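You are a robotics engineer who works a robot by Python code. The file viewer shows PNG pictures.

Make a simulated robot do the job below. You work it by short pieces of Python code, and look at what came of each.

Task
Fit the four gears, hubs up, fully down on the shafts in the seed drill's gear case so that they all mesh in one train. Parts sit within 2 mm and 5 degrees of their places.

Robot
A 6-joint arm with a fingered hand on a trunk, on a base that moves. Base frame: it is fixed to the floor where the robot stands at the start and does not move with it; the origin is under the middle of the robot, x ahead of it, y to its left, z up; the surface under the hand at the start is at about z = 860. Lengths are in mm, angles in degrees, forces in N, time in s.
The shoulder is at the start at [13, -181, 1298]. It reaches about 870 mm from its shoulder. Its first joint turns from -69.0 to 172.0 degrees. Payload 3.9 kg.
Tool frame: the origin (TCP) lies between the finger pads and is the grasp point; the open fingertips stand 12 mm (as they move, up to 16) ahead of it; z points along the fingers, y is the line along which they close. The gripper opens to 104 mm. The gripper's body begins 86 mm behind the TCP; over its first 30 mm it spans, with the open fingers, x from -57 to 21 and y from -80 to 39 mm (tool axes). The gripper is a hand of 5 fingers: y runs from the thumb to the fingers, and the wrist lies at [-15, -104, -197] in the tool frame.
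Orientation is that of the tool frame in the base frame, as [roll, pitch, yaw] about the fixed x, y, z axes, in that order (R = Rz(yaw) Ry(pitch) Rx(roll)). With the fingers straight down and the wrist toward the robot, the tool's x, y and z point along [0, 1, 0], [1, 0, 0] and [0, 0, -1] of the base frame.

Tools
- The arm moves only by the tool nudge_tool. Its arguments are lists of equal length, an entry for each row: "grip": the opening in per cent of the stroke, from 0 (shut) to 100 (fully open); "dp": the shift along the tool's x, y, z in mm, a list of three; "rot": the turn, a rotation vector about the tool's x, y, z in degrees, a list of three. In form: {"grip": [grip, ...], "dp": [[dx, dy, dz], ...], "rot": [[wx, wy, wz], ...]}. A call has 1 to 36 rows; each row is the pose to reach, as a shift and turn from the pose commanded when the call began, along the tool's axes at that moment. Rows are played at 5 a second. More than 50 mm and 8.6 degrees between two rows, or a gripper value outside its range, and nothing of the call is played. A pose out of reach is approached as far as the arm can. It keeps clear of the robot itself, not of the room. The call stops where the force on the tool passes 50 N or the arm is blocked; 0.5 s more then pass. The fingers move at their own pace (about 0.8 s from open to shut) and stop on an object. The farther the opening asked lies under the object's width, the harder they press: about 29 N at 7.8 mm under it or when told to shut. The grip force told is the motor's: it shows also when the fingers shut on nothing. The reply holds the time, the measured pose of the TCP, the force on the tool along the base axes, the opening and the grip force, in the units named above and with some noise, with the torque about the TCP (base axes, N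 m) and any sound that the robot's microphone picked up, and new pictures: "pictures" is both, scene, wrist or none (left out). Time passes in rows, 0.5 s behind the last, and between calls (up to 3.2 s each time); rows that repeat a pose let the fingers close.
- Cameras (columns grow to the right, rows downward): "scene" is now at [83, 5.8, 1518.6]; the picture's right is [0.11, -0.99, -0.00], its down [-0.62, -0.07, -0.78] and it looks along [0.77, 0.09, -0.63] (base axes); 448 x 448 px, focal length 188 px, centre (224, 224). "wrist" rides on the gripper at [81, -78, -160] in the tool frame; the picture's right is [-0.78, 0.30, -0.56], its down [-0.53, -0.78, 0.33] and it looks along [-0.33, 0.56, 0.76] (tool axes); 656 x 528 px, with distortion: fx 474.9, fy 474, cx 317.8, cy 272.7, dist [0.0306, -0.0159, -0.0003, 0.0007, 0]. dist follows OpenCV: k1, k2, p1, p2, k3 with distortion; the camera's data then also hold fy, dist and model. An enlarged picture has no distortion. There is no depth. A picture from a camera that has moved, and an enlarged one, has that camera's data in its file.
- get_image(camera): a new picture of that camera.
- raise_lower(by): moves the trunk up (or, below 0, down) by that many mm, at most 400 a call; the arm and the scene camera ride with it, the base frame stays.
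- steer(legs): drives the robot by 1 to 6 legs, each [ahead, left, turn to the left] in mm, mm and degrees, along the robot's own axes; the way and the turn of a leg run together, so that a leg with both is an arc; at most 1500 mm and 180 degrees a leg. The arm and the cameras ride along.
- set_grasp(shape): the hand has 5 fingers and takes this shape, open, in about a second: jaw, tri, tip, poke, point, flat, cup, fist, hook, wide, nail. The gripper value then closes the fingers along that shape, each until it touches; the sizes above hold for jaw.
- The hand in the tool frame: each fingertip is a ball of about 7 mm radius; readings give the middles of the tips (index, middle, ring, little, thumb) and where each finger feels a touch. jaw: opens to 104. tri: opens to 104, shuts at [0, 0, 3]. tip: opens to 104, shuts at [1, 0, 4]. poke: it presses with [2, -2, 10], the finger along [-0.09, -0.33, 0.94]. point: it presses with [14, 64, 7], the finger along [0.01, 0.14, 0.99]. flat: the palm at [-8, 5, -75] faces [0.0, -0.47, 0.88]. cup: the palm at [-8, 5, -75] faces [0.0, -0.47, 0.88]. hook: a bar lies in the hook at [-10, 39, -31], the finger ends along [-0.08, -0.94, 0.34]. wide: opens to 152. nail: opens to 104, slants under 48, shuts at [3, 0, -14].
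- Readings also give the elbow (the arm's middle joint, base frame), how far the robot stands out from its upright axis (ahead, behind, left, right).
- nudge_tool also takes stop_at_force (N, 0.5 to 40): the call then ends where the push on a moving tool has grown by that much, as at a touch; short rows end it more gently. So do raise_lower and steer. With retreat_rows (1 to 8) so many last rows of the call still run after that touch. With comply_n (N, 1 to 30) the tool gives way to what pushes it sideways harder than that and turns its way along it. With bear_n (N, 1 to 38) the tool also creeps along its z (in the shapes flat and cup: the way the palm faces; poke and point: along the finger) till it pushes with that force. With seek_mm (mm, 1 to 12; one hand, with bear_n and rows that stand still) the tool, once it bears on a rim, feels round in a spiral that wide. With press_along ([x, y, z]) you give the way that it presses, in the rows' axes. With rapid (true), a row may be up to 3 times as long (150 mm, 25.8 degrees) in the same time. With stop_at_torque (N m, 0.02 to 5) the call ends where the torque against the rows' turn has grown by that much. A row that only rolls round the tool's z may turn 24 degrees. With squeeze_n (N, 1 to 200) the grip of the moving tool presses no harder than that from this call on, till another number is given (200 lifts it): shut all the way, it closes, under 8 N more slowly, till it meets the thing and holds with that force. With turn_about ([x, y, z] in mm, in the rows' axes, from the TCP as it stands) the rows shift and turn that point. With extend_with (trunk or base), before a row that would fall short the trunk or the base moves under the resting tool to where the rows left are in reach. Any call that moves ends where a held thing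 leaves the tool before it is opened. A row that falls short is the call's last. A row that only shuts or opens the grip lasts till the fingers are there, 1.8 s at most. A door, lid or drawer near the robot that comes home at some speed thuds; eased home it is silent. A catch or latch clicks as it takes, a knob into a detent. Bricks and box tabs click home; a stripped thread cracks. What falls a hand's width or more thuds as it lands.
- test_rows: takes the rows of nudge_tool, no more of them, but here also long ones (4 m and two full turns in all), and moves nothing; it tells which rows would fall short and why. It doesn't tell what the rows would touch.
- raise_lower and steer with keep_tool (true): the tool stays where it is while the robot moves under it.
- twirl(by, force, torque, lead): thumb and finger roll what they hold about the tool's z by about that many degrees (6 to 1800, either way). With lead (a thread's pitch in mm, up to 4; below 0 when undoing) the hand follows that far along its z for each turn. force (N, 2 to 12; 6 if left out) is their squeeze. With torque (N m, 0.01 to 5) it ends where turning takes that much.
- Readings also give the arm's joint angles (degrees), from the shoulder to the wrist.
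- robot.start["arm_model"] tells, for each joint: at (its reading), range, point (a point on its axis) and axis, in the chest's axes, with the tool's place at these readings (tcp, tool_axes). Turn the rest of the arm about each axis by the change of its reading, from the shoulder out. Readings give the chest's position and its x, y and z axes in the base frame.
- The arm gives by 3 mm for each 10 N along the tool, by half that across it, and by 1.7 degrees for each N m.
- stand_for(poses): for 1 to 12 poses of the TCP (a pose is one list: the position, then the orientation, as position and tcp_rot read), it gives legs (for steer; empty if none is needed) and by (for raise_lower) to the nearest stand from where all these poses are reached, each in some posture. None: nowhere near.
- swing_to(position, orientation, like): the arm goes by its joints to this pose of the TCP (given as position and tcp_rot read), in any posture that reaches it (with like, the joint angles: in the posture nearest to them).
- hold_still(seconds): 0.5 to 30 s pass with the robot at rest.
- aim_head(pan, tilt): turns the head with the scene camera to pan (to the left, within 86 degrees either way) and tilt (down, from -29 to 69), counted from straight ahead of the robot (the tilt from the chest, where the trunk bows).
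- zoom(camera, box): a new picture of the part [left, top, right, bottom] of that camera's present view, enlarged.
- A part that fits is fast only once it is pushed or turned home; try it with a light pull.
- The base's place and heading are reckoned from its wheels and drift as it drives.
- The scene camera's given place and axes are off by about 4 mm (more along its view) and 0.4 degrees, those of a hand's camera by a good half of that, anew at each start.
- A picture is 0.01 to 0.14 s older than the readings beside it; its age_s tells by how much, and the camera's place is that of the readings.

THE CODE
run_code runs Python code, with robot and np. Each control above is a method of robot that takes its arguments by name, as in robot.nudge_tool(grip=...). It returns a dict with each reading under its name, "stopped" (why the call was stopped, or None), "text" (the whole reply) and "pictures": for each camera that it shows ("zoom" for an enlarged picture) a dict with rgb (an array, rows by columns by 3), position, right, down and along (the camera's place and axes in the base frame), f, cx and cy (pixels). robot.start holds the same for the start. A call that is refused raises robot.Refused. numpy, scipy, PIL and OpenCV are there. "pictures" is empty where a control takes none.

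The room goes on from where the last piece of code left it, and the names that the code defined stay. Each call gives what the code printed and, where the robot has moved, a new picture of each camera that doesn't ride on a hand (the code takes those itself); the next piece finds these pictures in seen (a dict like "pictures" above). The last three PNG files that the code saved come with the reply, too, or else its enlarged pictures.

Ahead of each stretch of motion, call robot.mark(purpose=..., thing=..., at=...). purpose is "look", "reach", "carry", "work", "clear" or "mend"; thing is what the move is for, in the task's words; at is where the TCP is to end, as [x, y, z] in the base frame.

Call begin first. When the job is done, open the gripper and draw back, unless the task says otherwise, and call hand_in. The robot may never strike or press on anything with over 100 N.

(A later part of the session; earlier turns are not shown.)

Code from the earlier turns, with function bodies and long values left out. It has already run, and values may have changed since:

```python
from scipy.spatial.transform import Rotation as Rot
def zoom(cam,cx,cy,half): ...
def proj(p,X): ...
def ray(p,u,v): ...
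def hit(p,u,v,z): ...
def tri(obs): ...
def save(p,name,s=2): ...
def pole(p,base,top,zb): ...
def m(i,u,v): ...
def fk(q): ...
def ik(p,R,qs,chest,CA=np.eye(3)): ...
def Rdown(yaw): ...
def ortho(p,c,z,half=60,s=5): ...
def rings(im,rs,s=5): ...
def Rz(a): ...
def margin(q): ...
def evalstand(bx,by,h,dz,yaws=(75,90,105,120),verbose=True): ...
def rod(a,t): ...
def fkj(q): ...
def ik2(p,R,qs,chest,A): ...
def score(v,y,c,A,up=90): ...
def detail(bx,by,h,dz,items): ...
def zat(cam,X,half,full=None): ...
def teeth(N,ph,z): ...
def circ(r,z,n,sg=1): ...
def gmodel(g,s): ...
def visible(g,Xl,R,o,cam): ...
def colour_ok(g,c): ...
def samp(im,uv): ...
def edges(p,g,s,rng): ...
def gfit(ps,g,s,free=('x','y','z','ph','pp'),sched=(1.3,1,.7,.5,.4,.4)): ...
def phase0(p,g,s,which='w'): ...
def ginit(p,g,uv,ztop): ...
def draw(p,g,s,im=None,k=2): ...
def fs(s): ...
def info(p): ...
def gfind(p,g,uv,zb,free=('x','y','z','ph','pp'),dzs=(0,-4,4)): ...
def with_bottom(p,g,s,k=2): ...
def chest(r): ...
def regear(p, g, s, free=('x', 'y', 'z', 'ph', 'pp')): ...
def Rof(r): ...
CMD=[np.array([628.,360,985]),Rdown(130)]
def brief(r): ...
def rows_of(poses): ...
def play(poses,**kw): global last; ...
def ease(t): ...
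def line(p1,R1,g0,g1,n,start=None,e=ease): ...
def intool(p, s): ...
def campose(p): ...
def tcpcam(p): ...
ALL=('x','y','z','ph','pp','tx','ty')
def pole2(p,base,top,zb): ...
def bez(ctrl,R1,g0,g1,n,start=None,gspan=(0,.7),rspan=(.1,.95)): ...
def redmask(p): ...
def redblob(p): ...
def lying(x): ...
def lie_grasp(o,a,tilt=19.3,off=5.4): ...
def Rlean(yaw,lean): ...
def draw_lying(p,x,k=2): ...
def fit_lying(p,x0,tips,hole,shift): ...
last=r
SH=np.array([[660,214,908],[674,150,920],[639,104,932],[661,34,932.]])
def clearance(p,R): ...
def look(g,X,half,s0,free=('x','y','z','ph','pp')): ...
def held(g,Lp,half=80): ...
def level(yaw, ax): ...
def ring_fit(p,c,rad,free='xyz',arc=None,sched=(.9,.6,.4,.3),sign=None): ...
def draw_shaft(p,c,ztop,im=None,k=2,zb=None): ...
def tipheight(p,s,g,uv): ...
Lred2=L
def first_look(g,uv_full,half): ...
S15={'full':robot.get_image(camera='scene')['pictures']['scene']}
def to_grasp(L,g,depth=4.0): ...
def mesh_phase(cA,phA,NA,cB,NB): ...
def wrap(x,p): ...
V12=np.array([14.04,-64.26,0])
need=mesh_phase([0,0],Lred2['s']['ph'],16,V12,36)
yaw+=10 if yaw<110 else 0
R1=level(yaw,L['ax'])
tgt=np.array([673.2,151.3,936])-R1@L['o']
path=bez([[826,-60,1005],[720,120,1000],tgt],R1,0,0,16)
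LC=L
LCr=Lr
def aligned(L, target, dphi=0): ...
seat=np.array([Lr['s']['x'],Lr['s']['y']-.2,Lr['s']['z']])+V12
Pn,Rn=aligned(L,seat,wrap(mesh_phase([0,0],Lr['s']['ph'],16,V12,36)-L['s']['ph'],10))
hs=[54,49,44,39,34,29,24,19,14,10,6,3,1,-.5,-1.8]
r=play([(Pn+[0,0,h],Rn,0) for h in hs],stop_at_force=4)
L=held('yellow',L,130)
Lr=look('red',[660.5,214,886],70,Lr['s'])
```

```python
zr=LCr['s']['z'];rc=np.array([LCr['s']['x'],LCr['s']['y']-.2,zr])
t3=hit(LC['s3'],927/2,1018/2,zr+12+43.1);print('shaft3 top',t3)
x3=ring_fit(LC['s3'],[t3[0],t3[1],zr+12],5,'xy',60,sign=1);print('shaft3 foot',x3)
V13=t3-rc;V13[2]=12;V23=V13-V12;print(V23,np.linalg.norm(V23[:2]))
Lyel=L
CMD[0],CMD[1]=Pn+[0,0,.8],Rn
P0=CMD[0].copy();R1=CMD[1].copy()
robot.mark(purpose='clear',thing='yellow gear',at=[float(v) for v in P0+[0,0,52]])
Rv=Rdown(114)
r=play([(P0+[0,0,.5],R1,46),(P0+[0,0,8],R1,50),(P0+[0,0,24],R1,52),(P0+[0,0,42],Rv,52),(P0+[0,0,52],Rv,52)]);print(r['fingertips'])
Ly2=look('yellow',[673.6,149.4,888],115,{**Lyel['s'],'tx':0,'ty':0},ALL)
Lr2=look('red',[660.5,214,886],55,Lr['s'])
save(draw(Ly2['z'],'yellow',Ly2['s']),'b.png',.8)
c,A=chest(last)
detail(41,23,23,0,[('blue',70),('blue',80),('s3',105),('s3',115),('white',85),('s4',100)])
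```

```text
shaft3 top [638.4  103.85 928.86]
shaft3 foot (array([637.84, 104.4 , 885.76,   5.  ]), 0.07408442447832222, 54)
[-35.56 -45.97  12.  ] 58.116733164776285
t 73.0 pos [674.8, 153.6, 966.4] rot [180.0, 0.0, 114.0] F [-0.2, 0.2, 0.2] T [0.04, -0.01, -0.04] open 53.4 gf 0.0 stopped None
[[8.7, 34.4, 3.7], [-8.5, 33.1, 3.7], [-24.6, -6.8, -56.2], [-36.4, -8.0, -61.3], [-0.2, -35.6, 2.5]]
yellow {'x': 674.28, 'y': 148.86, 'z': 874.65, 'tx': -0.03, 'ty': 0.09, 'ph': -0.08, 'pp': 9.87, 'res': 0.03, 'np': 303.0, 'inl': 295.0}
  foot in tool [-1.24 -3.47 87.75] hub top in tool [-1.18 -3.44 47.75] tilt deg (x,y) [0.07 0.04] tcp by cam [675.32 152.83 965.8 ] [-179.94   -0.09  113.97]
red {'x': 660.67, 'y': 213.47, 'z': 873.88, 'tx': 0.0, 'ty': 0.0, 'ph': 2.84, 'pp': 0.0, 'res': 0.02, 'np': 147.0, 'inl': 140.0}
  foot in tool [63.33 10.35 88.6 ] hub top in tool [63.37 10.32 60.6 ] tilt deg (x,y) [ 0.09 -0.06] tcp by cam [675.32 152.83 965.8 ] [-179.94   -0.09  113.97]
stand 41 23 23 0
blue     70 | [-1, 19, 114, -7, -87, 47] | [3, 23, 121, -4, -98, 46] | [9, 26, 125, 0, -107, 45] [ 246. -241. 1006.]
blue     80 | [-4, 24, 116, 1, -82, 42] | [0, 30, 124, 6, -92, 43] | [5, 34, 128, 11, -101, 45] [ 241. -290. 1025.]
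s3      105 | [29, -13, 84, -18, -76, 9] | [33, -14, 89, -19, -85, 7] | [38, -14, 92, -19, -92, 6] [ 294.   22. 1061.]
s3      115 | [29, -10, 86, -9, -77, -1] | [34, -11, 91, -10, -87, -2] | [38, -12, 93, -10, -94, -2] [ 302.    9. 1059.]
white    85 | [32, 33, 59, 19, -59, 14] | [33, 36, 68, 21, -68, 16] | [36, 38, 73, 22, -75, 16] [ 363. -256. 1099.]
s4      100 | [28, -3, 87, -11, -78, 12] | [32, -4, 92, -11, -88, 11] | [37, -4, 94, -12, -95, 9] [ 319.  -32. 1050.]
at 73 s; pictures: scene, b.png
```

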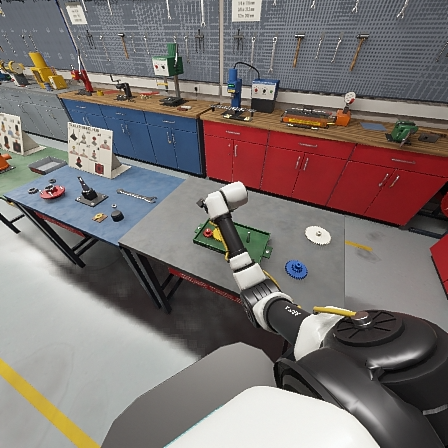

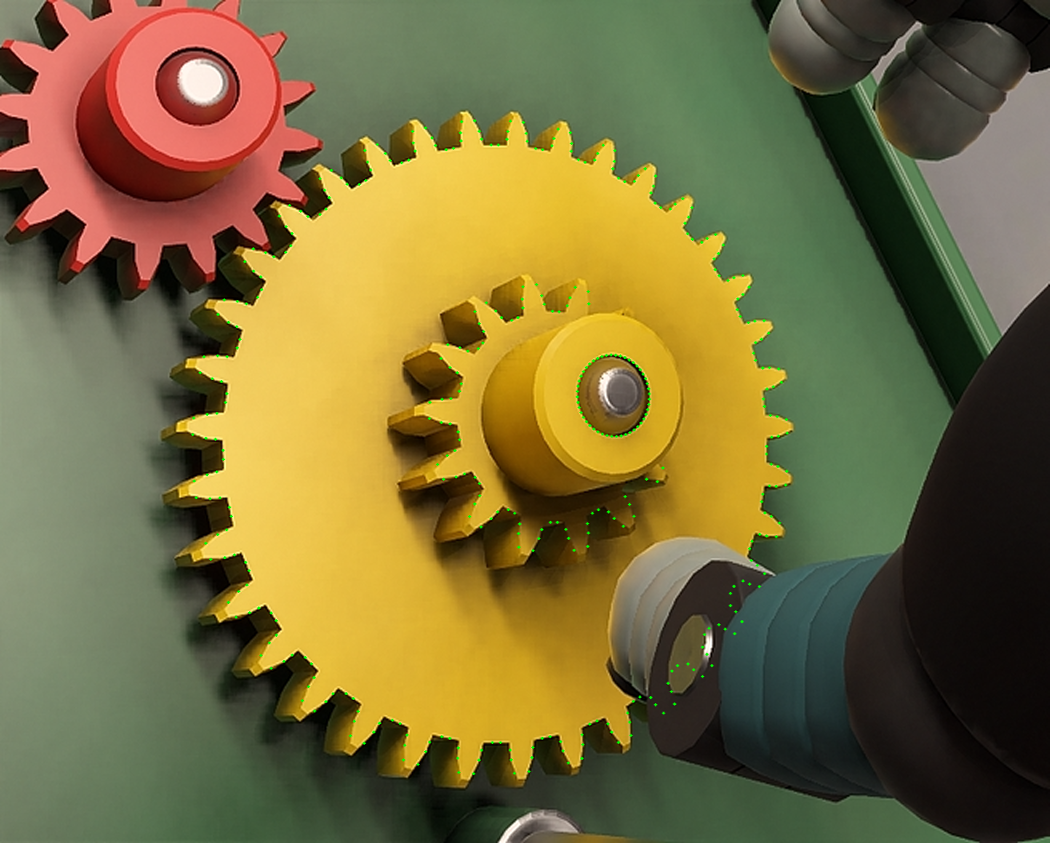

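```python
robot.mark(purpose='reach',thing='blue gear',at=[686,-38,966])
b0=np.array(last['robot x, y, heading'])
r=robot.steer(legs=[[0,0,-17]]);last=r;brief(r);print(r['robot x, y, heading'])
b1=np.array(r['robot x, y, heading'])
dR=Rz(b1[2]-b0[2]);CMD[0]=dR@(CMD[0]-[b0[0],b0[1],0])+[b1[0],b1[1],0];CMD[1]=dR@CMD[1];print(CMD[0])
LD={'full':robot.get_image(camera='wrist')['pictures']['wrist']};print(tcpcam(LD['full']))
save(LD['full'],'a.png',2)
```

```text
t 74.5 pos [687.2, -38.3, 965.7] rot [-179.9, 0.1, 97.1] F [-0.3, 0.0, 1.2] T [0.02, 0.0, 0.02] open 53.4 gf 0.0 stopped None
[35.5, 22.3, 22.9]
[680.84 -35.23 966.05]
(array([685.91, -38.28, 965.73]), array([-179.92,   -0.11,   97.  ]))
at 75 s; pictures: scene, a.png
```

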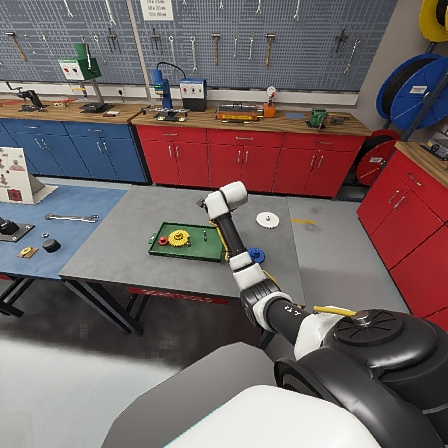

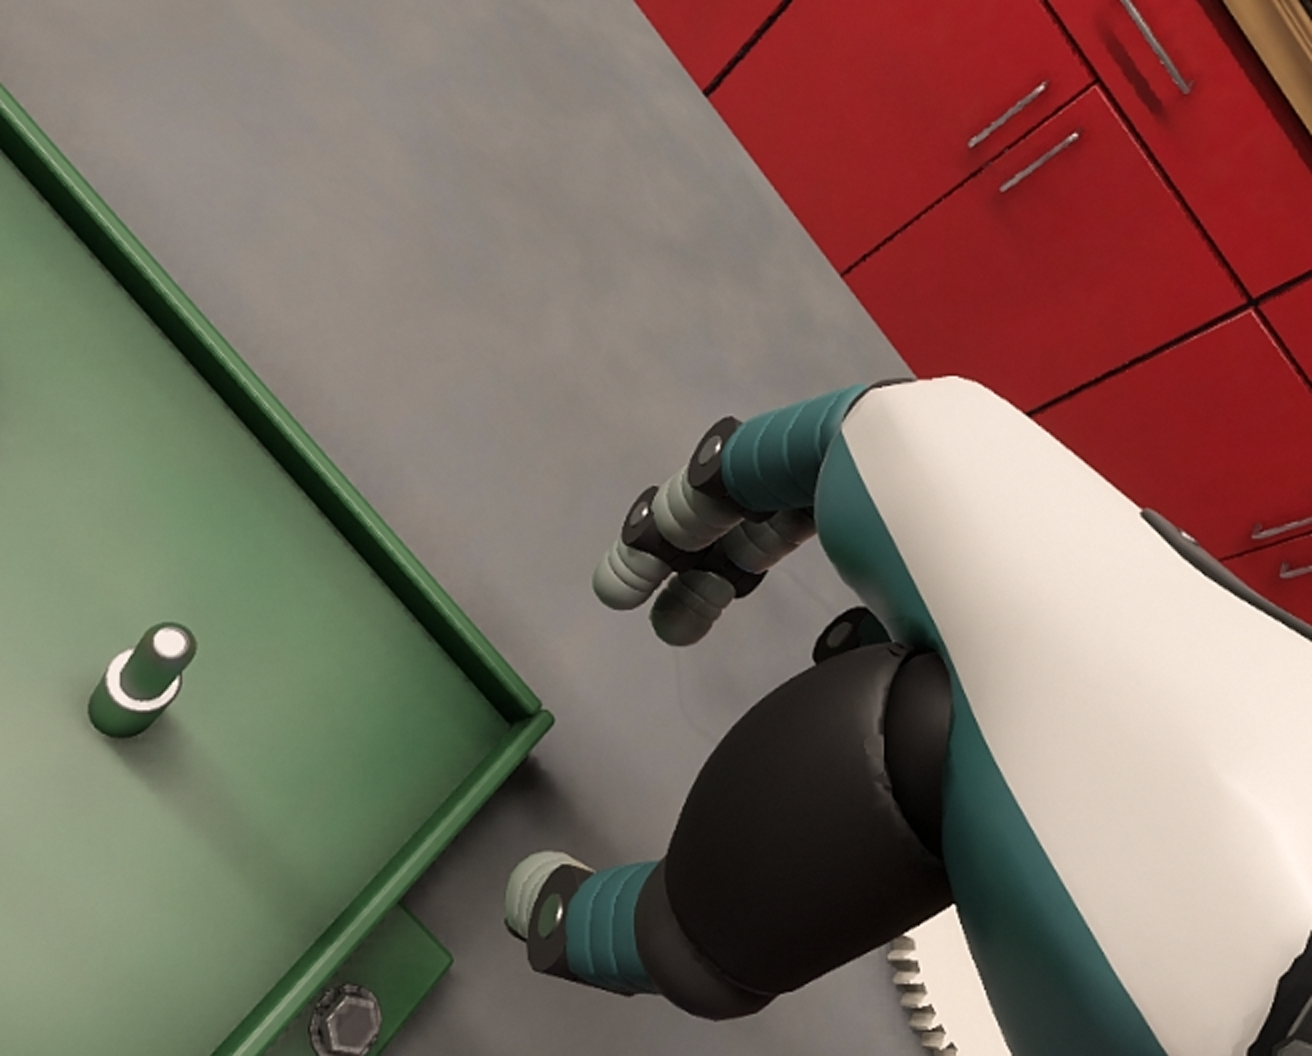

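```python
CMD[0]=np.array([686.6,-38.3,966.]);CMD[1]=Rdown(97.05)
t4=hit(LD['full'],171/2,641/2,928.7)
LD['s4']=zat('wrist',t4-[0,0,25],48,LD['full']);p=LD['s4']
x4=ring_fit(p,[t4[0],t4[1],897.6],5,'xyr',85,sign=1);print('top',t4,'foot',x4,ring_fit(p,x4[0][:3],7.5,'xyr',120,sign=-1))
save(draw_shaft(p,x4[0][:3],x4[0][2]+31.1,zb=x4[0][2]-30),'a.png',.8)
S16={'full':robot.get_image(camera='scene')['pictures']['scene']}
S16['case']=zat('scene',[665,125,890],30,S16['full']);save(S16['case'],'b.png',2)
S16['white']=zat('scene',[770,-275,870],20,S16['full']);S16['blue']=zat('scene',[566,-166,870],20,S16['full'])
save(np.hstack([S16['white']['rgb'],S16['blue']['rgb']]),'c.png',1.4)
```

```text
top [659.97  36.86 928.7 ] foot (array([659.75,  36.62, 897.6 ,   4.99]), 0.01051332470516126, 60) (array([659.82,  36.96, 897.6 ,   7.15]), 0.031638842925448274, 60)
at 75 s; pictures: a.png, b.png, c.png
```

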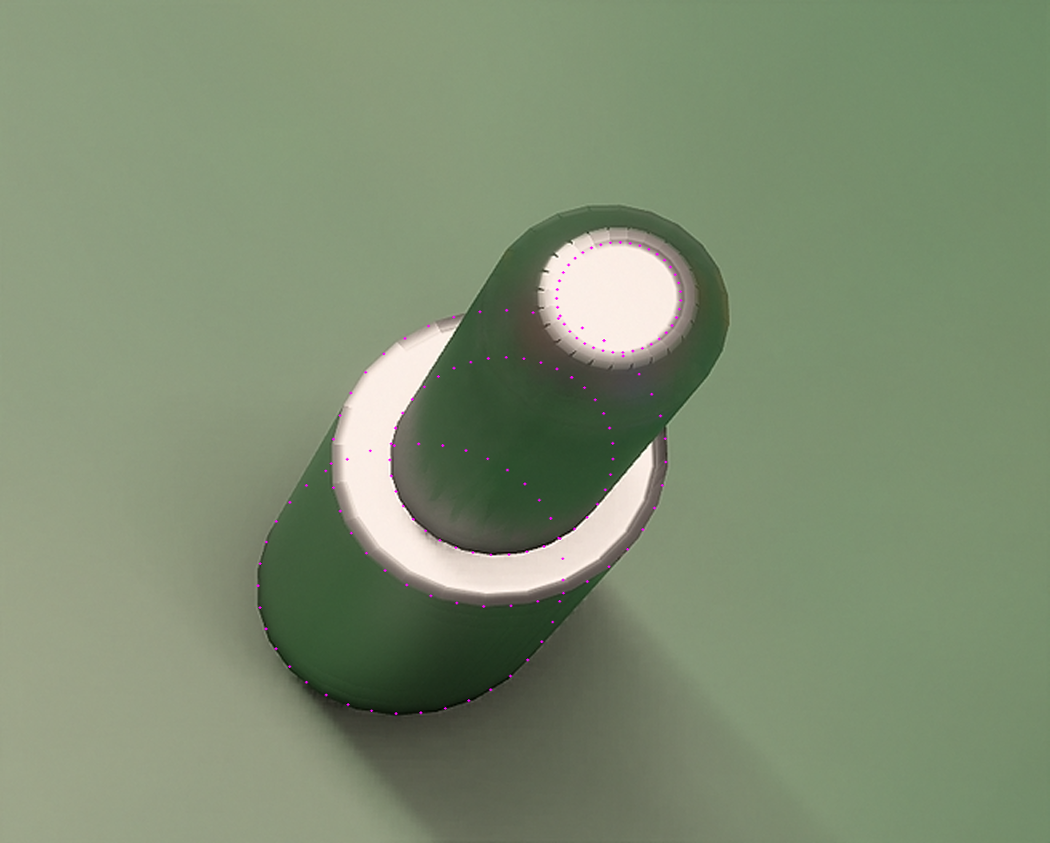

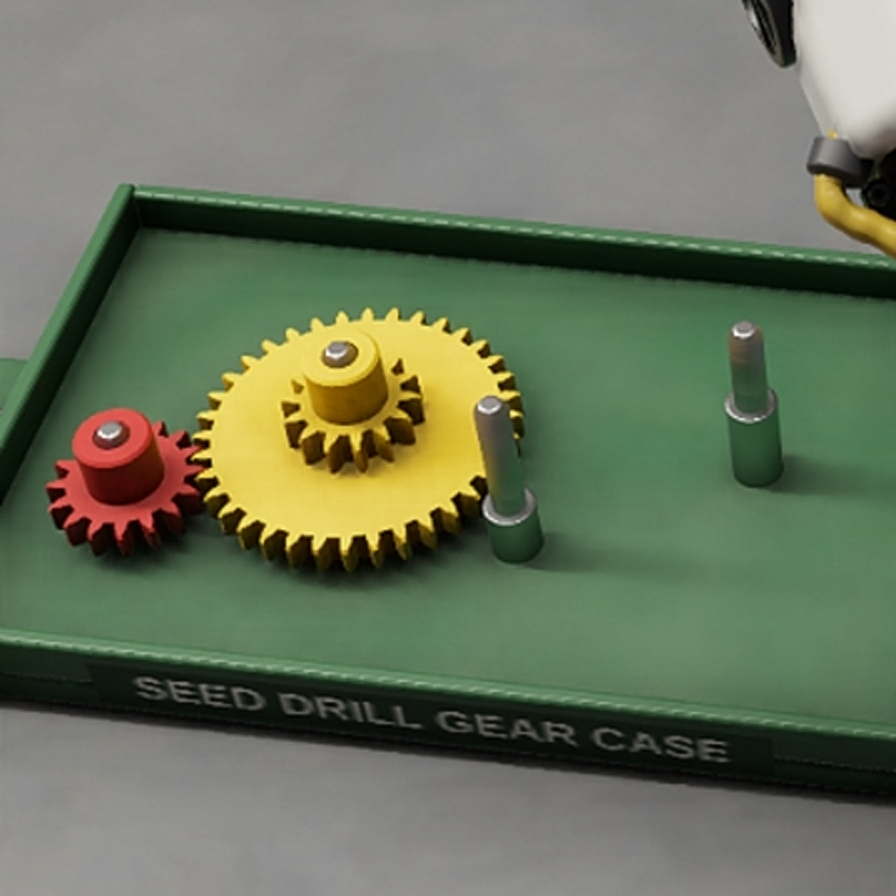

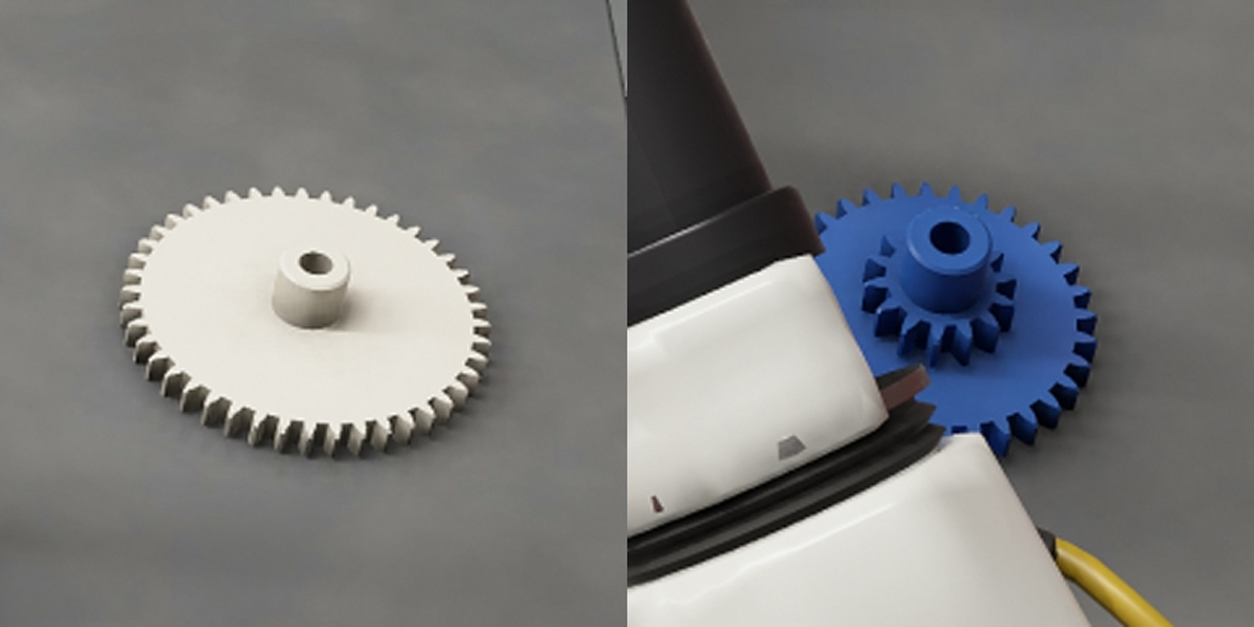

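```python
def tipc(p,uv,R=9):
    im=p['rgb'].astype(float);u,v=int(uv[0]),int(uv[1]);w=im[v-R:v+R+1,u-R:u+R+1,2]
    yy,xx=np.mgrid[-R:R+1,-R:R+1];m=(w>(.5*np.percentile(w,92)+.5*np.median(w)))&(xx**2+yy**2<=R*R)
    return u+xx[m].mean()+.5,v+yy[m].mean()+.5
for nm,p,uvs in (('S15',S15['case'],[(166,353),(390,324),(525,409),(785,391)]),('S16',S16['case'],[(109,430),(338,349),(490,404),(743,329)])):
    uv=[tipc(p,np.array(a)/2,6) for a in uvs]
    for z0 in (876,880):
        T=np.array([hit(p,*a,z0+h) for a,h in zip(uv,(31,43,55,55))]);D=np.diff(T[:,:2],axis=0)
        print(nm,z0,T[3,:2],D.tolist().__repr__()[:0],D.round(2).tolist(),np.linalg.norm(D,axis=1),np.degrees(np.arctan2(D[:,1],D[:,0])))
print('wrist',np.degrees(np.arctan2(V12[1],V12[0])),np.degrees(np.arctan2(V23[1],V23[0])))
print('blue',hit(S16['blue'],947/1.4-448,237/1.4,900),'white',hit(S16['white'],315/1.4,262/1.4,888))
tgt=np.array([563,-165,948.])
robot.mark(purpose='reach',thing='blue gear',at=[float(v) for v in tgt])
path=bez([[610,-120,968],tgt],Rdown(78),52,52,9)
print(robot.test_rows(**rows_of(path))['text'])
r=play(path);print(r['fingertips'],r['joint angles'],r['elbow'])
f=robot.get_image(camera='wrist')['pictures']['wrist'];save(f,'a.png',2)
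```

```text
S15 876 [662.89  36.09]  [[12.61, -64.19], [-35.97, -46.13], [21.57, -69.79]] [65.42 58.5  73.05] [ -78.88 -127.94  -72.82]
S15 880 [659.13  36.06]  [[12.46, -63.78], [-35.8, -45.83], [21.42, -69.31]] [64.99 58.15 72.54] [ -78.95 -128.    -72.82]
S16 876 [663.9   37.22]  [[13.2, -64.65], [-35.91, -45.97], [22.19, -69.7]] [65.98 58.33 73.15] [ -78.46 -127.99  -72.34]
S16 880 [660.13  37.03]  [[13.03, -64.24], [-35.74, -45.67], [22.03, -69.22]] [65.55 57.99 72.64] [ -78.53 -128.04  -72.34]
wrist -77.67527256586264 -127.72428279333566
blue [ 568.34 -164.28  900.  ] white [ 774.16 -273.39  888.  ]
every row is in reach
fingertips at the last pose, as now bent (base frame): [[598.0, -164.0, 945.0], [594.0, -180.0, 945.0], [550.0, -188.0, 1005.0], [547.0, -200.0, 1011.0], [528.0, -158.0, 946.0]]
t 77.3 pos [562.4, -165.4, 947.9] rot [179.7, -0.1, 78.0] F [-0.7, -0.1, 0.6] T [0.03, 0.0, 0.01] open 53.4 gf 0.0 stopped None
[[8.7, 34.4, 3.7], [-8.5, 33.1, 3.7], [-24.6, -6.8, -56.2], [-36.9, -7.4, -61.2], [-0.2, -35.6, 2.5]] [0.8, 26.0, 0.0, 121.9, 2.3, -92.2, 42.3] [206.1, -263.9, 998.5]
at 77 s; pictures: scene, a.png
```

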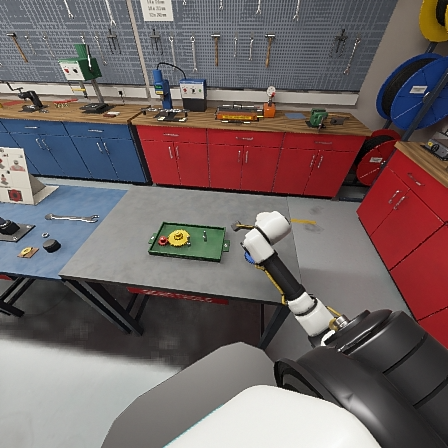

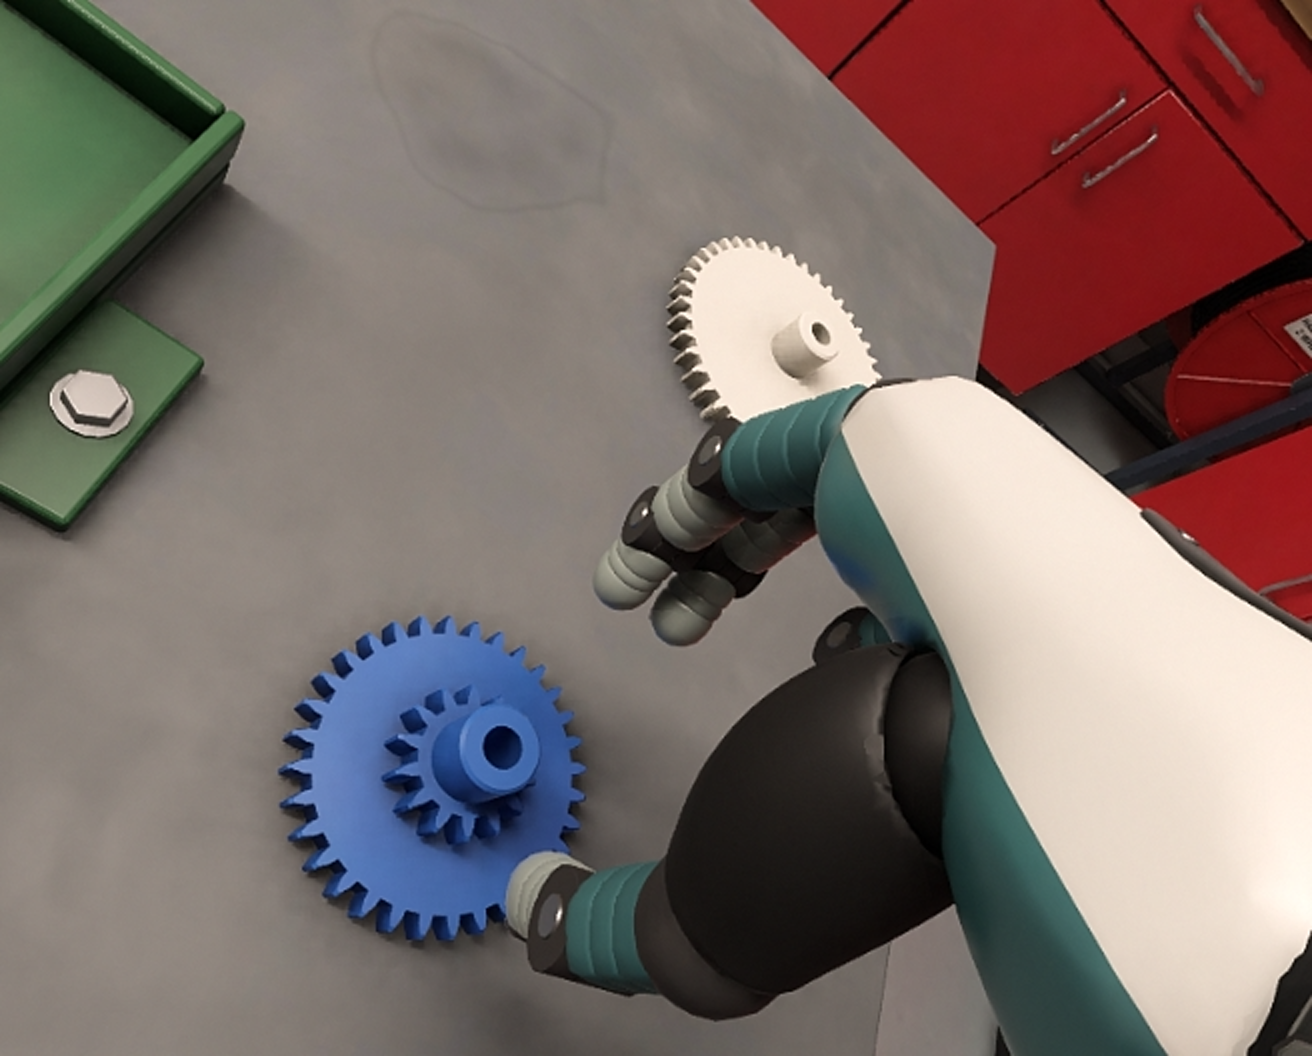

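```python
L=first_look('blue',(251,374),100)
save(draw(L['z'],'blue',L['s']),'b.png',.6)
Lw0=first_look('white',(410,166),55)
tgt=to_grasp(L,'blue',3.5);print(tgt)
robot.mark(purpose='reach',thing='blue gear',at=[float(v) for v in tgt])
r=play(line(tgt,CMD[1],52,46,6));print(r['fingertips'])
L=look('blue',[L['s']['x'],L['s']['y'],868],125,L['s'])
save(draw(L['z'],'blue',L['s']),'a.png',.7)
```

```text
blue {'x': 564.31, 'y': -165.31, 'z': 857.07, 'tx': 0.0, 'ty': 0.0, 'ph': 2.85, 'pp': 10.39, 'res': 0.03, 'np': 281.0, 'inl': 278.0}
  foot in tool [ 2.74  1.58 87.73] hub top in tool [ 2.93  1.66 47.73] tilt deg (x,y) [0.27 0.12] tcp by cam [ 561.38 -165.78  948.19] [179.88  -0.27  77.96]
white {'x': 769.23, 'y': -273.32, 'z': 856.53, 'tx': 0.0, 'ty': 0.0, 'ph': 2.89, 'pp': 0.0, 'res': 0.04, 'np': 196.0, 'inl': 191.0}
  foot in tool [-60.15 224.52  88.44] hub top in tool [-60.02 224.58  60.44] tilt deg (x,y) [0.27 0.12] tcp by cam [ 561.38 -165.78  948.19] [179.88  -0.27  77.96]
[ 565.53 -162.54  896.77]
t 78.9 pos [564.4, -163.3, 897.3] rot [179.7, 0.0, 78.0] F [0.3, 0.1, 0.7] T [-0.04, -0.02, 0.02] open 48.6 gf 0.0 stopped None
[[8.7, 31.0, 3.7], [-8.5, 31.7, 3.4], [-25.2, -6.9, -54.5], [-36.2, -7.9, -62.2], [-0.2, -32.0, 2.7]]
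blue {'x': 566.54, 'y': -165.35, 'z': 856.22, 'tx': 0.0, 'ty': 0.0, 'ph': 2.97, 'pp': 10.46, 'res': 0.03, 'np': 246.0, 'inl': 240.0}
  foot in tool [ 0.19 -0.72 36.67] hub top in tool [ 0.32 -0.59 -3.33] tilt deg (x,y) [0.19 0.19] tcp by cam [ 566.51 -163.53  896.3 ] [179.81  -0.19  78.08]
at 79 s; pictures: scene, b.png, a.png
```

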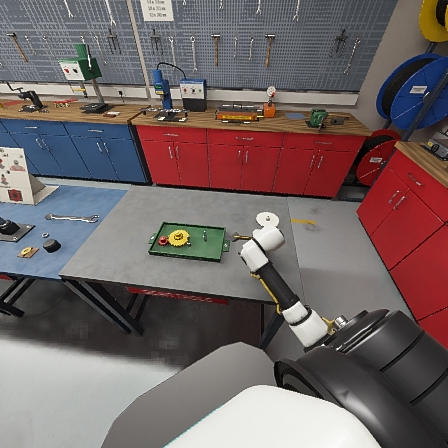

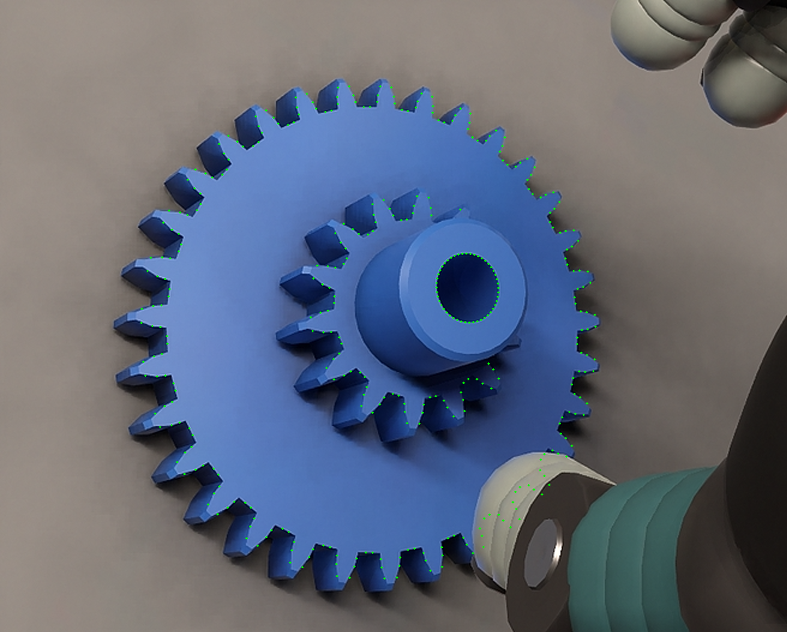

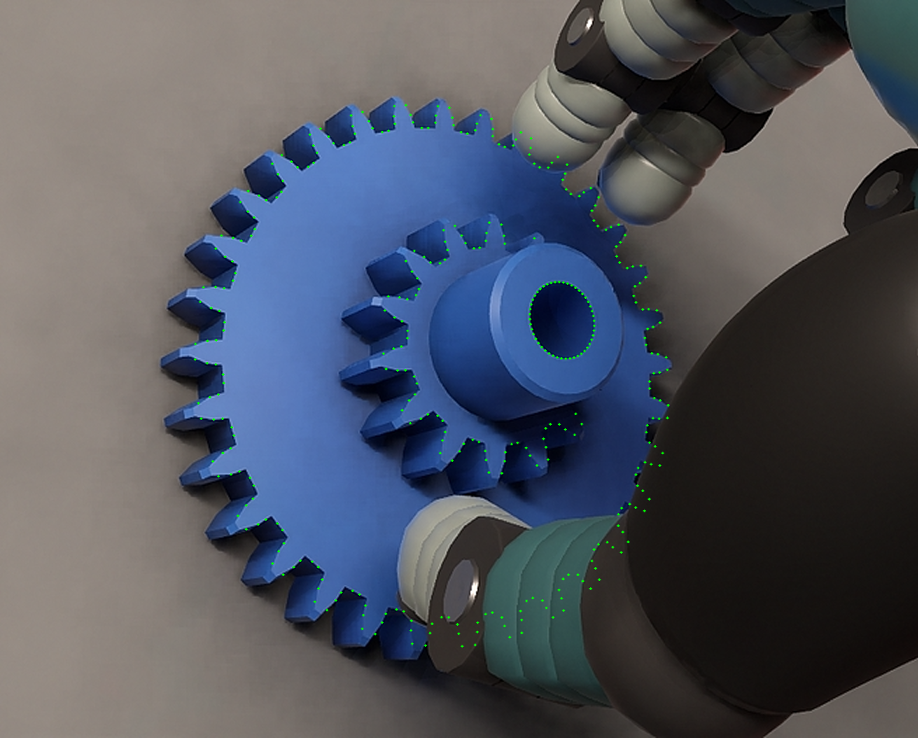

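```python
def grip_ok(r):
    t=r.get('touch')
    return t is not None and all(t[i] is not None and t[i][2]<7 for i in (0,1,4)) and 12<r['opening']<20 and r['grasp_force']>4
robot.mark(purpose='reach',thing='blue gear',at=[float(v) for v in CMD[0]])
r=play([(CMD[0].copy(),CMD[1],0)]*6,squeeze_n=7);print(r['fingertips'],r.get('touch'))
L=held('blue',L,125)
if grip_ok(r) and np.abs(np.degrees(L['ax'][:2])).max()<3:
    tgt=CMD[0]+np.array([0,0,25.])
    robot.mark(purpose='carry',thing='blue gear',at=[float(v) for v in tgt])
    r=play(line(tgt,CMD[1],0,0,5));print(r['fingertips'],r.get('touch'))
    L=held('blue',L,125)
save(draw(L['z'],'blue',L['s']),'a.png',.8)
```

```text
t 81.9 pos [564.4, -163.1, 897.3] rot [179.7, -0.1, 78.0] F [-0.2, 0.8, -0.5] T [0.03, -0.05, 0.0] open 14.8 gf 6.5 stopped None
[[9.9, 14.3, 3.7], [-9.3, 12.8, 3.7], [-25.7, -5.5, -64.3], [-36.6, -6.1, -69.3], [1.1, -15.9, 3.1]] [[4.5, 10.6, 3.9], [-6.0, 9.4, 4.0], None, None, [0.7, -9.7, 3.1]]
blue {'x': 566.08, 'y': -164.94, 'z': 856.2, 'tx': 0.08, 'ty': 0.07, 'ph': -1.73, 'pp': 5.86, 'res': 0.02, 'np': 220.0, 'inl': 217.0}
  foot in tool [ 0.35 -1.26 36.6 ] hub top in tool [ 0.45 -1.05 -3.39] tilt deg (x,y) [0.15 0.31] tcp by cam [ 566.51 -163.38  896.21] [179.78  -0.21  78.08]
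t 83.2 pos [564.6, -161.7, 923.8] rot [179.7, -0.1, 78.0] F [-0.4, 0.1, -0.7] T [0.02, 0.02, -0.03] open 13.9 gf 7.2 stopped None
[[8.2, 13.8, 4.4], [-8.5, 13.9, 3.5], [-24.8, -4.3, -66.3], [-36.6, -6.1, -70.9], [1.1, -15.9, 3.1]] [[4.5, 9.6, 4.2], [-7.4, 10.0, 3.7], None, None, [1.1, -10.4, 3.2]]
blue {'x': 566.92, 'y': -163.25, 'z': 882.15, 'tx': 2.13, 'ty': -0.51, 'ph': -2.86, 'pp': 4.75, 'res': 0.02, 'np': 208.0, 'inl': 202.0}
  foot in tool [ 1.51 -1.24 36.81] hub top in tool [ 0.16 -1.07 -3.17] tilt deg (x,y) [-1.94  0.24] tcp by cam [ 567.03 -162.85  922.36] [179.7   -0.25  77.95]
at 83 s; pictures: scene, a.png
```

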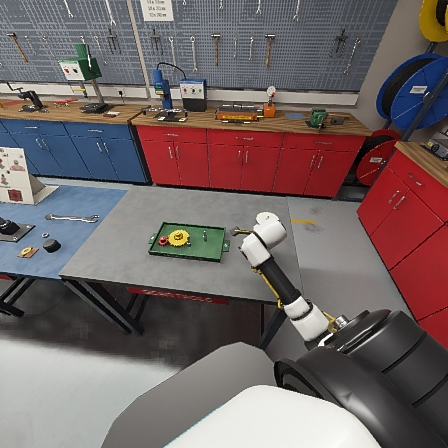

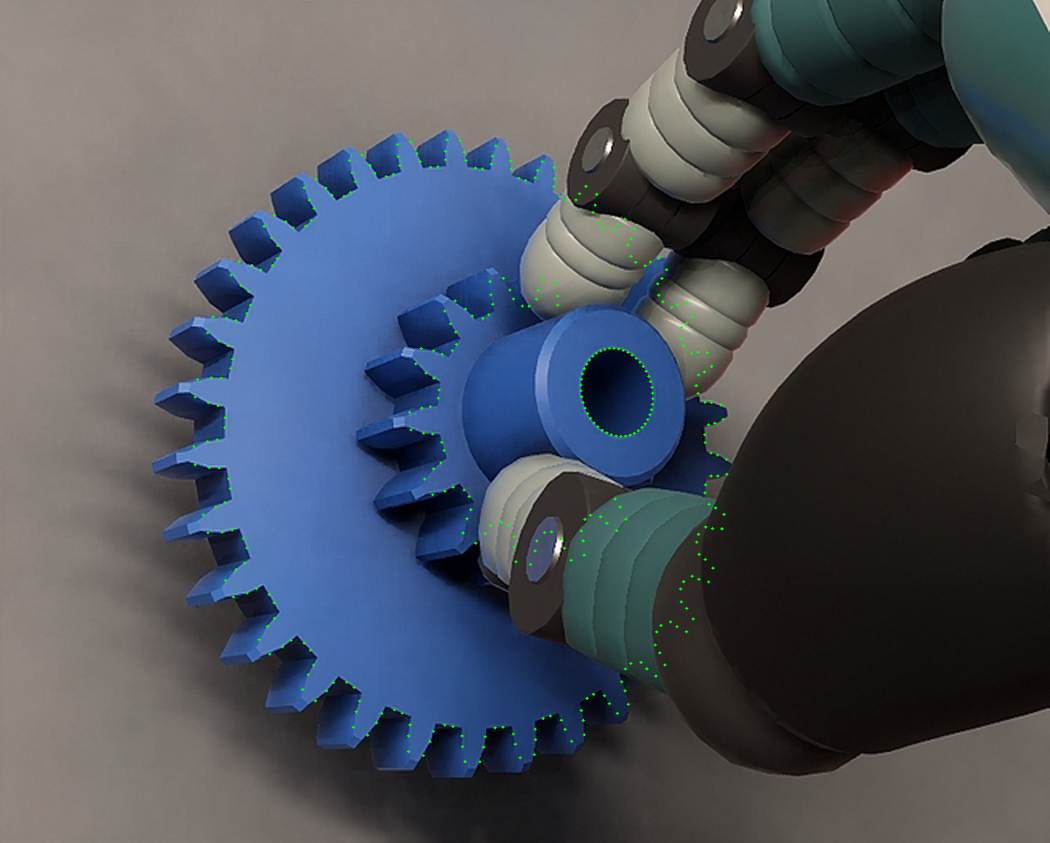

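```python
V23=np.array([-35.6,-45.9,12]);V34=np.array([22.6,-69.5,12])
need=mesh_phase([0,0],Ly2['s']['pp'],14,V23,32);print('need',need)
yaw=108+wrap(78+need-L['s']['ph']-108,11.25);print('yaw',yaw)
R1=level(yaw,L['ax']);tgt=np.array([636.6,108.1,943])-R1@L['o']
robot.mark(purpose='carry',thing='blue gear',at=[float(v) for v in tgt])
path=bez([[575,-140,1000],[615,50,1003],tgt],R1,0,0,16)
for p_,R_,g in path:
    foot=p_+R_@L['o'];print(foot.round(),[round(np.linalg.norm(foot[:2]-s_[:2])) for s_ in SH[2:]],end=' ; ')
t=robot.test_rows(**rows_of(path))['text'];print(t)
if t.startswith('every row'):
    r=play(path);print(r['fingertips'],r.get('touch'))
    L=held('blue',L,125)
    Lyb=look('yellow',[673,152,888],110,{**Ly2['s'],'x':673,'y':152,'tx':0,'ty':0})
    save(L['full'],'a.png',2);save(draw(Lyb['z'],'yellow',Lyb['s']),'b.png',.8)
```

```text
need 8.848871295657418
yaw 112.20500440490234
[ 565. -160.  888.] [274, 216] ; [ 566. -156.  897.] [270, 212] ; [ 569. -147.  909.] [261, 203] ; [ 573. -133.  921.] [246, 189] ; [ 578. -113.  932.] [226, 169] ; [583. -90. 941.] [202, 146] ; [590. -64. 948.] [175, 121] ; [596. -37. 952.] [147, 96] ; [603.  -9. 955.] [119, 72] ; [610.  17. 956.] [92, 54] ; [616.  42. 955.] [66, 45] ; [622.  64. 953.] [43, 49] ; [628.  82. 950.] [24, 59] ; [632.  96. 947.] [10, 69] ; [635. 105. 944.] [4, 76] ; [637. 108. 943.] [5, 78] ; every row is in reach
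fingertips at the last pose, as now bent (base frame): [[648.0, 120.0, 976.0], [654.0, 105.0, 977.0], [642.0, 85.0, 1047.0], [645.0, 74.0, 1053.0], [623.0, 102.0, 977.0]]
t 87.3 pos [637.1, 108.7, 980.1] rot [179.8, 1.8, 112.2] F [-0.3, -0.2, -1.2] T [-0.02, 0.0, -0.02] open 14.0 gf 7.6 stopped None
[[8.2, 13.8, 4.4], [-8.0, 12.9, 4.2], [-24.8, -4.3, -66.3], [-36.6, -6.1, -70.9], [1.1, -15.9, 3.1]] [[4.3, 9.6, 3.8], [-6.8, 9.2, 3.9], None, None, [1.2, -9.5, 3.3]]
blue {'x': 638.95, 'y': 105.47, 'z': 938.83, 'tx': -0.74, 'ty': -0.04, 'ph': 9.05, 'pp': 13.44, 'res': 0.03, 'np': 215.0, 'inl': 206.0}
  foot in tool [ 0.73 -1.55 36.95] hub top in tool [ 0.   -1.21 -3.04] tilt deg (x,y) [-1.04  0.49] tcp by cam [638.32 108.02 979.13] [179.75   1.73 112.26]
yellow {'x': 675.03, 'y': 150.87, 'z': 874.26, 'tx': 0.0, 'ty': 0.0, 'ph': 0.1, 'pp': 10.05, 'res': 0.04, 'np': 227.0, 'inl': 219.0}
  foot in tool [ 31.01  48.76 100.85] hub top in tool [29.8  48.93 60.87] tilt deg (x,y) [-1.73  0.25] tcp by cam [638.32 108.02 979.13] [179.75   1.73 112.26]
at 87 s; pictures: scene, a.png, b.png
```

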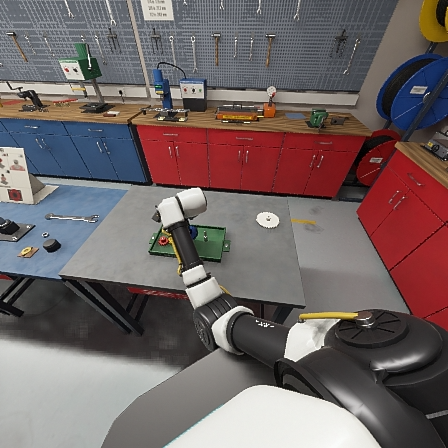

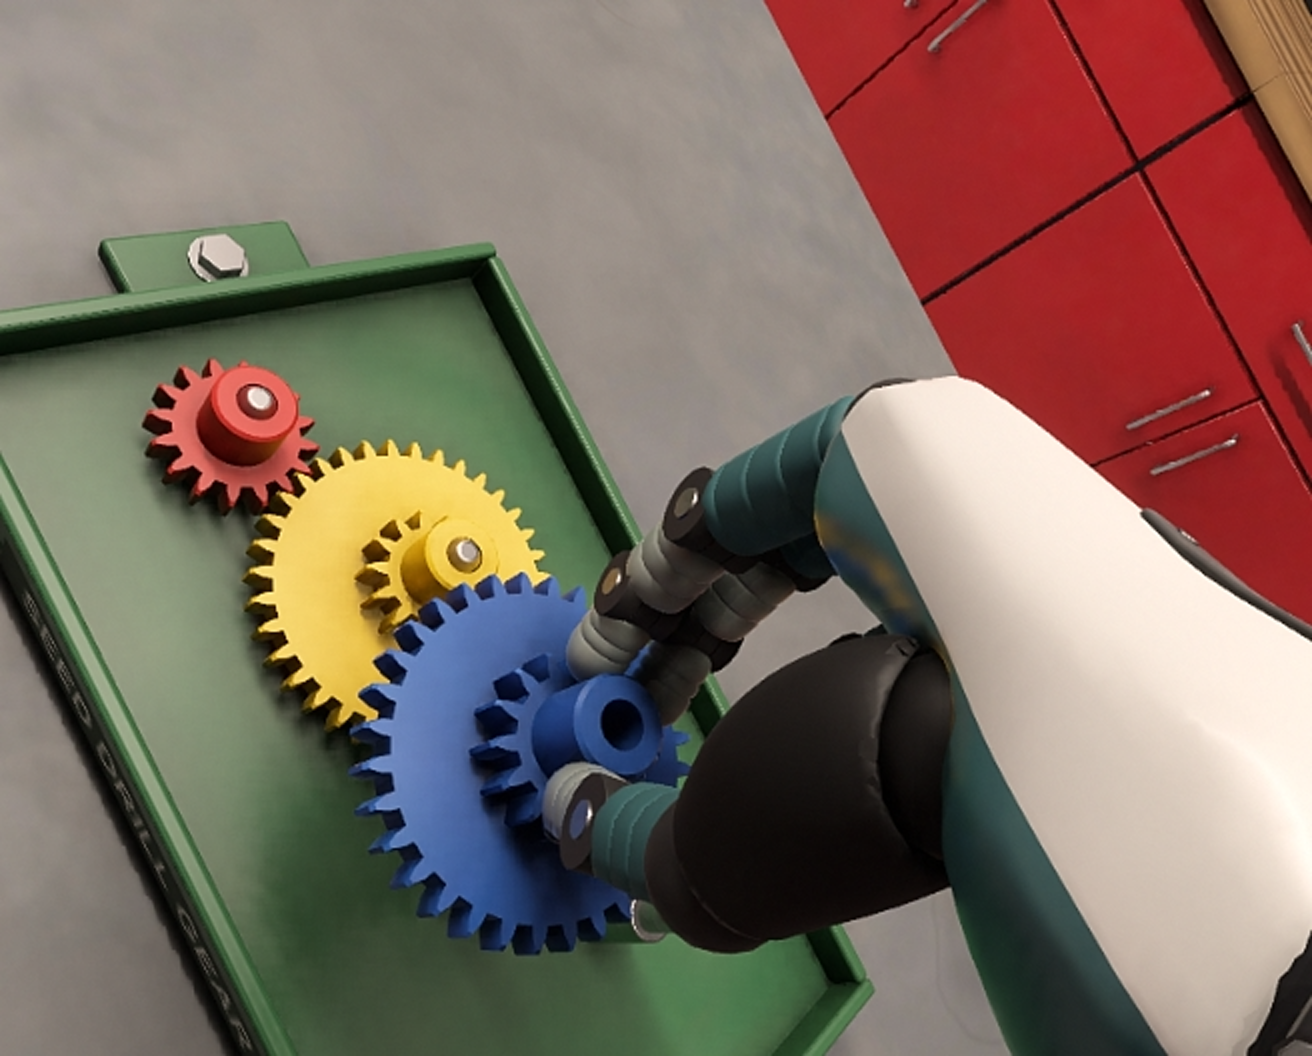

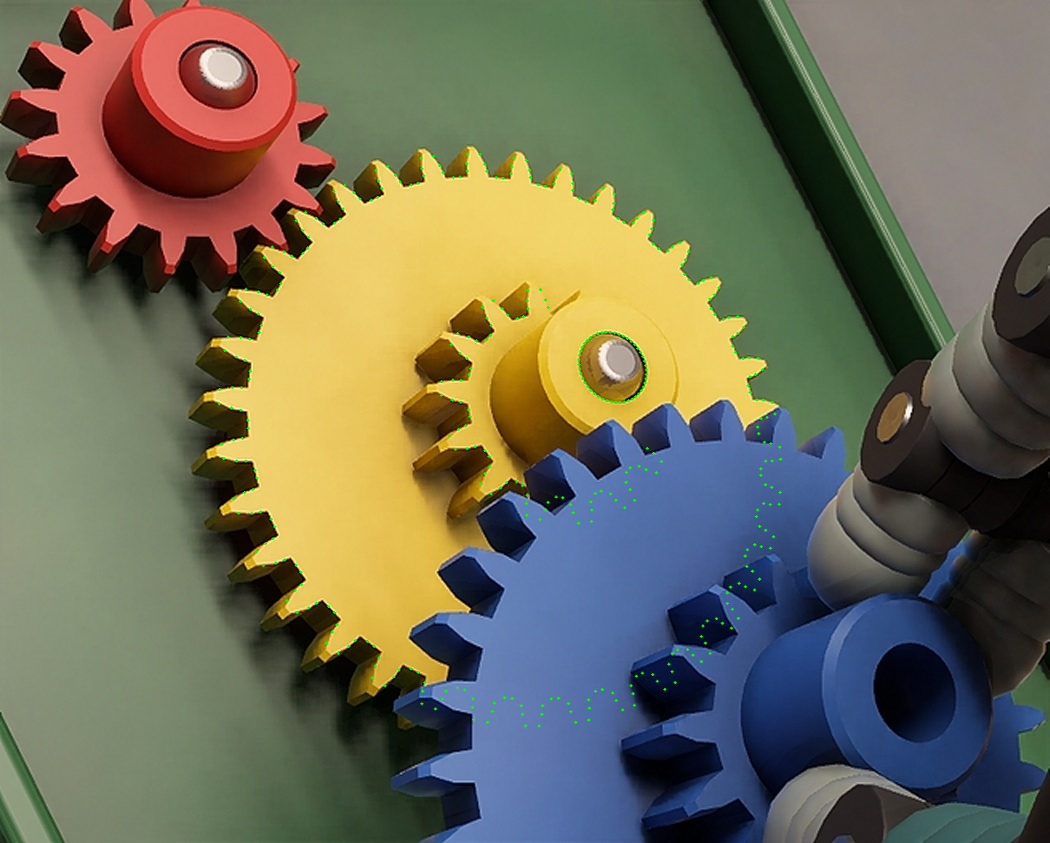

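```python
LE=L;LEy=Lyb
LE['s4']=zat('wrist',[662,35.5,898],44,LE['full'])
x4=ring_fit(LE['s4'],[662,35.6,Lyb['s']['z']+24],5,'xy',70,sign=1,sched=(1.5,1,.6,.4));print('shaft4',x4,x4[0][:2]-[Lyb['s']['x'],Lyb['s']['y']])
save(draw_shaft(LE['s4'],x4[0][:3],x4[0][2]+31,zb=x4[0][2]-30),'c.png',.7)
V=np.array([-35.4,-45.9,12])
seat=np.array([Lyb['s']['x'],Lyb['s']['y'],Lyb['s']['z']])+V
dphi=wrap(mesh_phase([0,0],Lyb['s']['pp'],14,V,32)-L['s']['ph'],11.25);print('dphi',dphi)
Pn,Rn=aligned(L,seat,dphi);print(Pn,CMD[0])
robot.mark(purpose='carry',thing='blue gear',at=[float(v) for v in Pn])
hs=[50,46,42,38,33,28,23,18,14,10,6,3,1,-.5,-1.8]
r=play([(Pn+[0,0,h],Rn,0) for h in hs],stop_at_force=4);print(r['fingertips'],r.get('touch'))
L=held('blue',L,125)
Lyb=look('yellow',[675,151,888],125,Lyb['s'])
print('blue - yellow',[round(L['s'][k]-Lyb['s'][k],2) for k in 'xyz'])
save(L['full'],'a.png',2);save(draw(Lyb['z'],'yellow',Lyb['s']),'b.png',.8)
```

```text
shaft4 (array([661.27,  35.12, 898.26,   5.  ]), 0.03927567300003074, 53) [ -13.77 -115.75]
dphi -0.0562768850437152
[638.41 107.29 927.28] [637.7  108.26 979.85]
t 91.1 pos [637.9, 107.3, 927.9] rot [179.6, 1.3, 112.3] F [-1.5, 2.3, 1.1] T [0.05, -0.01, 0.01] open 14.0 gf 7.0 stopped stopped in row 15: the force on the tool changed by as much as was asked; the commanded pose now lies on the row's line, as far along as the tool got
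[[8.2, 13.8, 4.4], [-8.0, 12.9, 4.2], [-24.8, -4.3, -66.3], [-36.6, -6.1, -70.9], [1.1, -15.9, 3.1]] [[4.6, 10.0, 4.3], [-5.9, 9.1, 4.8], None, None, [1.1, -10.7, 3.2]]
blue {'x': 638.93, 'y': 105.31, 'z': 887.27, 'tx': -0.07, 'ty': 0.1, 'ph': 8.47, 'pp': 12.91, 'res': 0.03, 'np': 209.0, 'inl': 200.0}
  foot in tool [ 1.43 -1.87 36.5 ] hub top in tool [ 0.62 -1.55 -3.49] tilt deg (x,y) [-1.16  0.46] tcp by cam [638.95 106.93 927.16] [179.66   1.19 112.33]
yellow {'x': 674.4, 'y': 151.41, 'z': 875.13, 'tx': 0.0, 'ty': 0.0, 'ph': 0.17, 'pp': 10.17, 'res': 0.04, 'np': 252.0, 'inl': 233.0}
  foot in tool [30.85 48.38 48.34] hub top in tool [30.02 48.62  8.35] tilt deg (x,y) [-1.19  0.34] tcp by cam [638.95 106.93 927.16] [179.66   1.19 112.33]
blue - yellow [np.float64(-35.47), np.float64(-46.1), np.float64(12.15)]
at 91 s; pictures: scene, c.png, a.png, b.png
```

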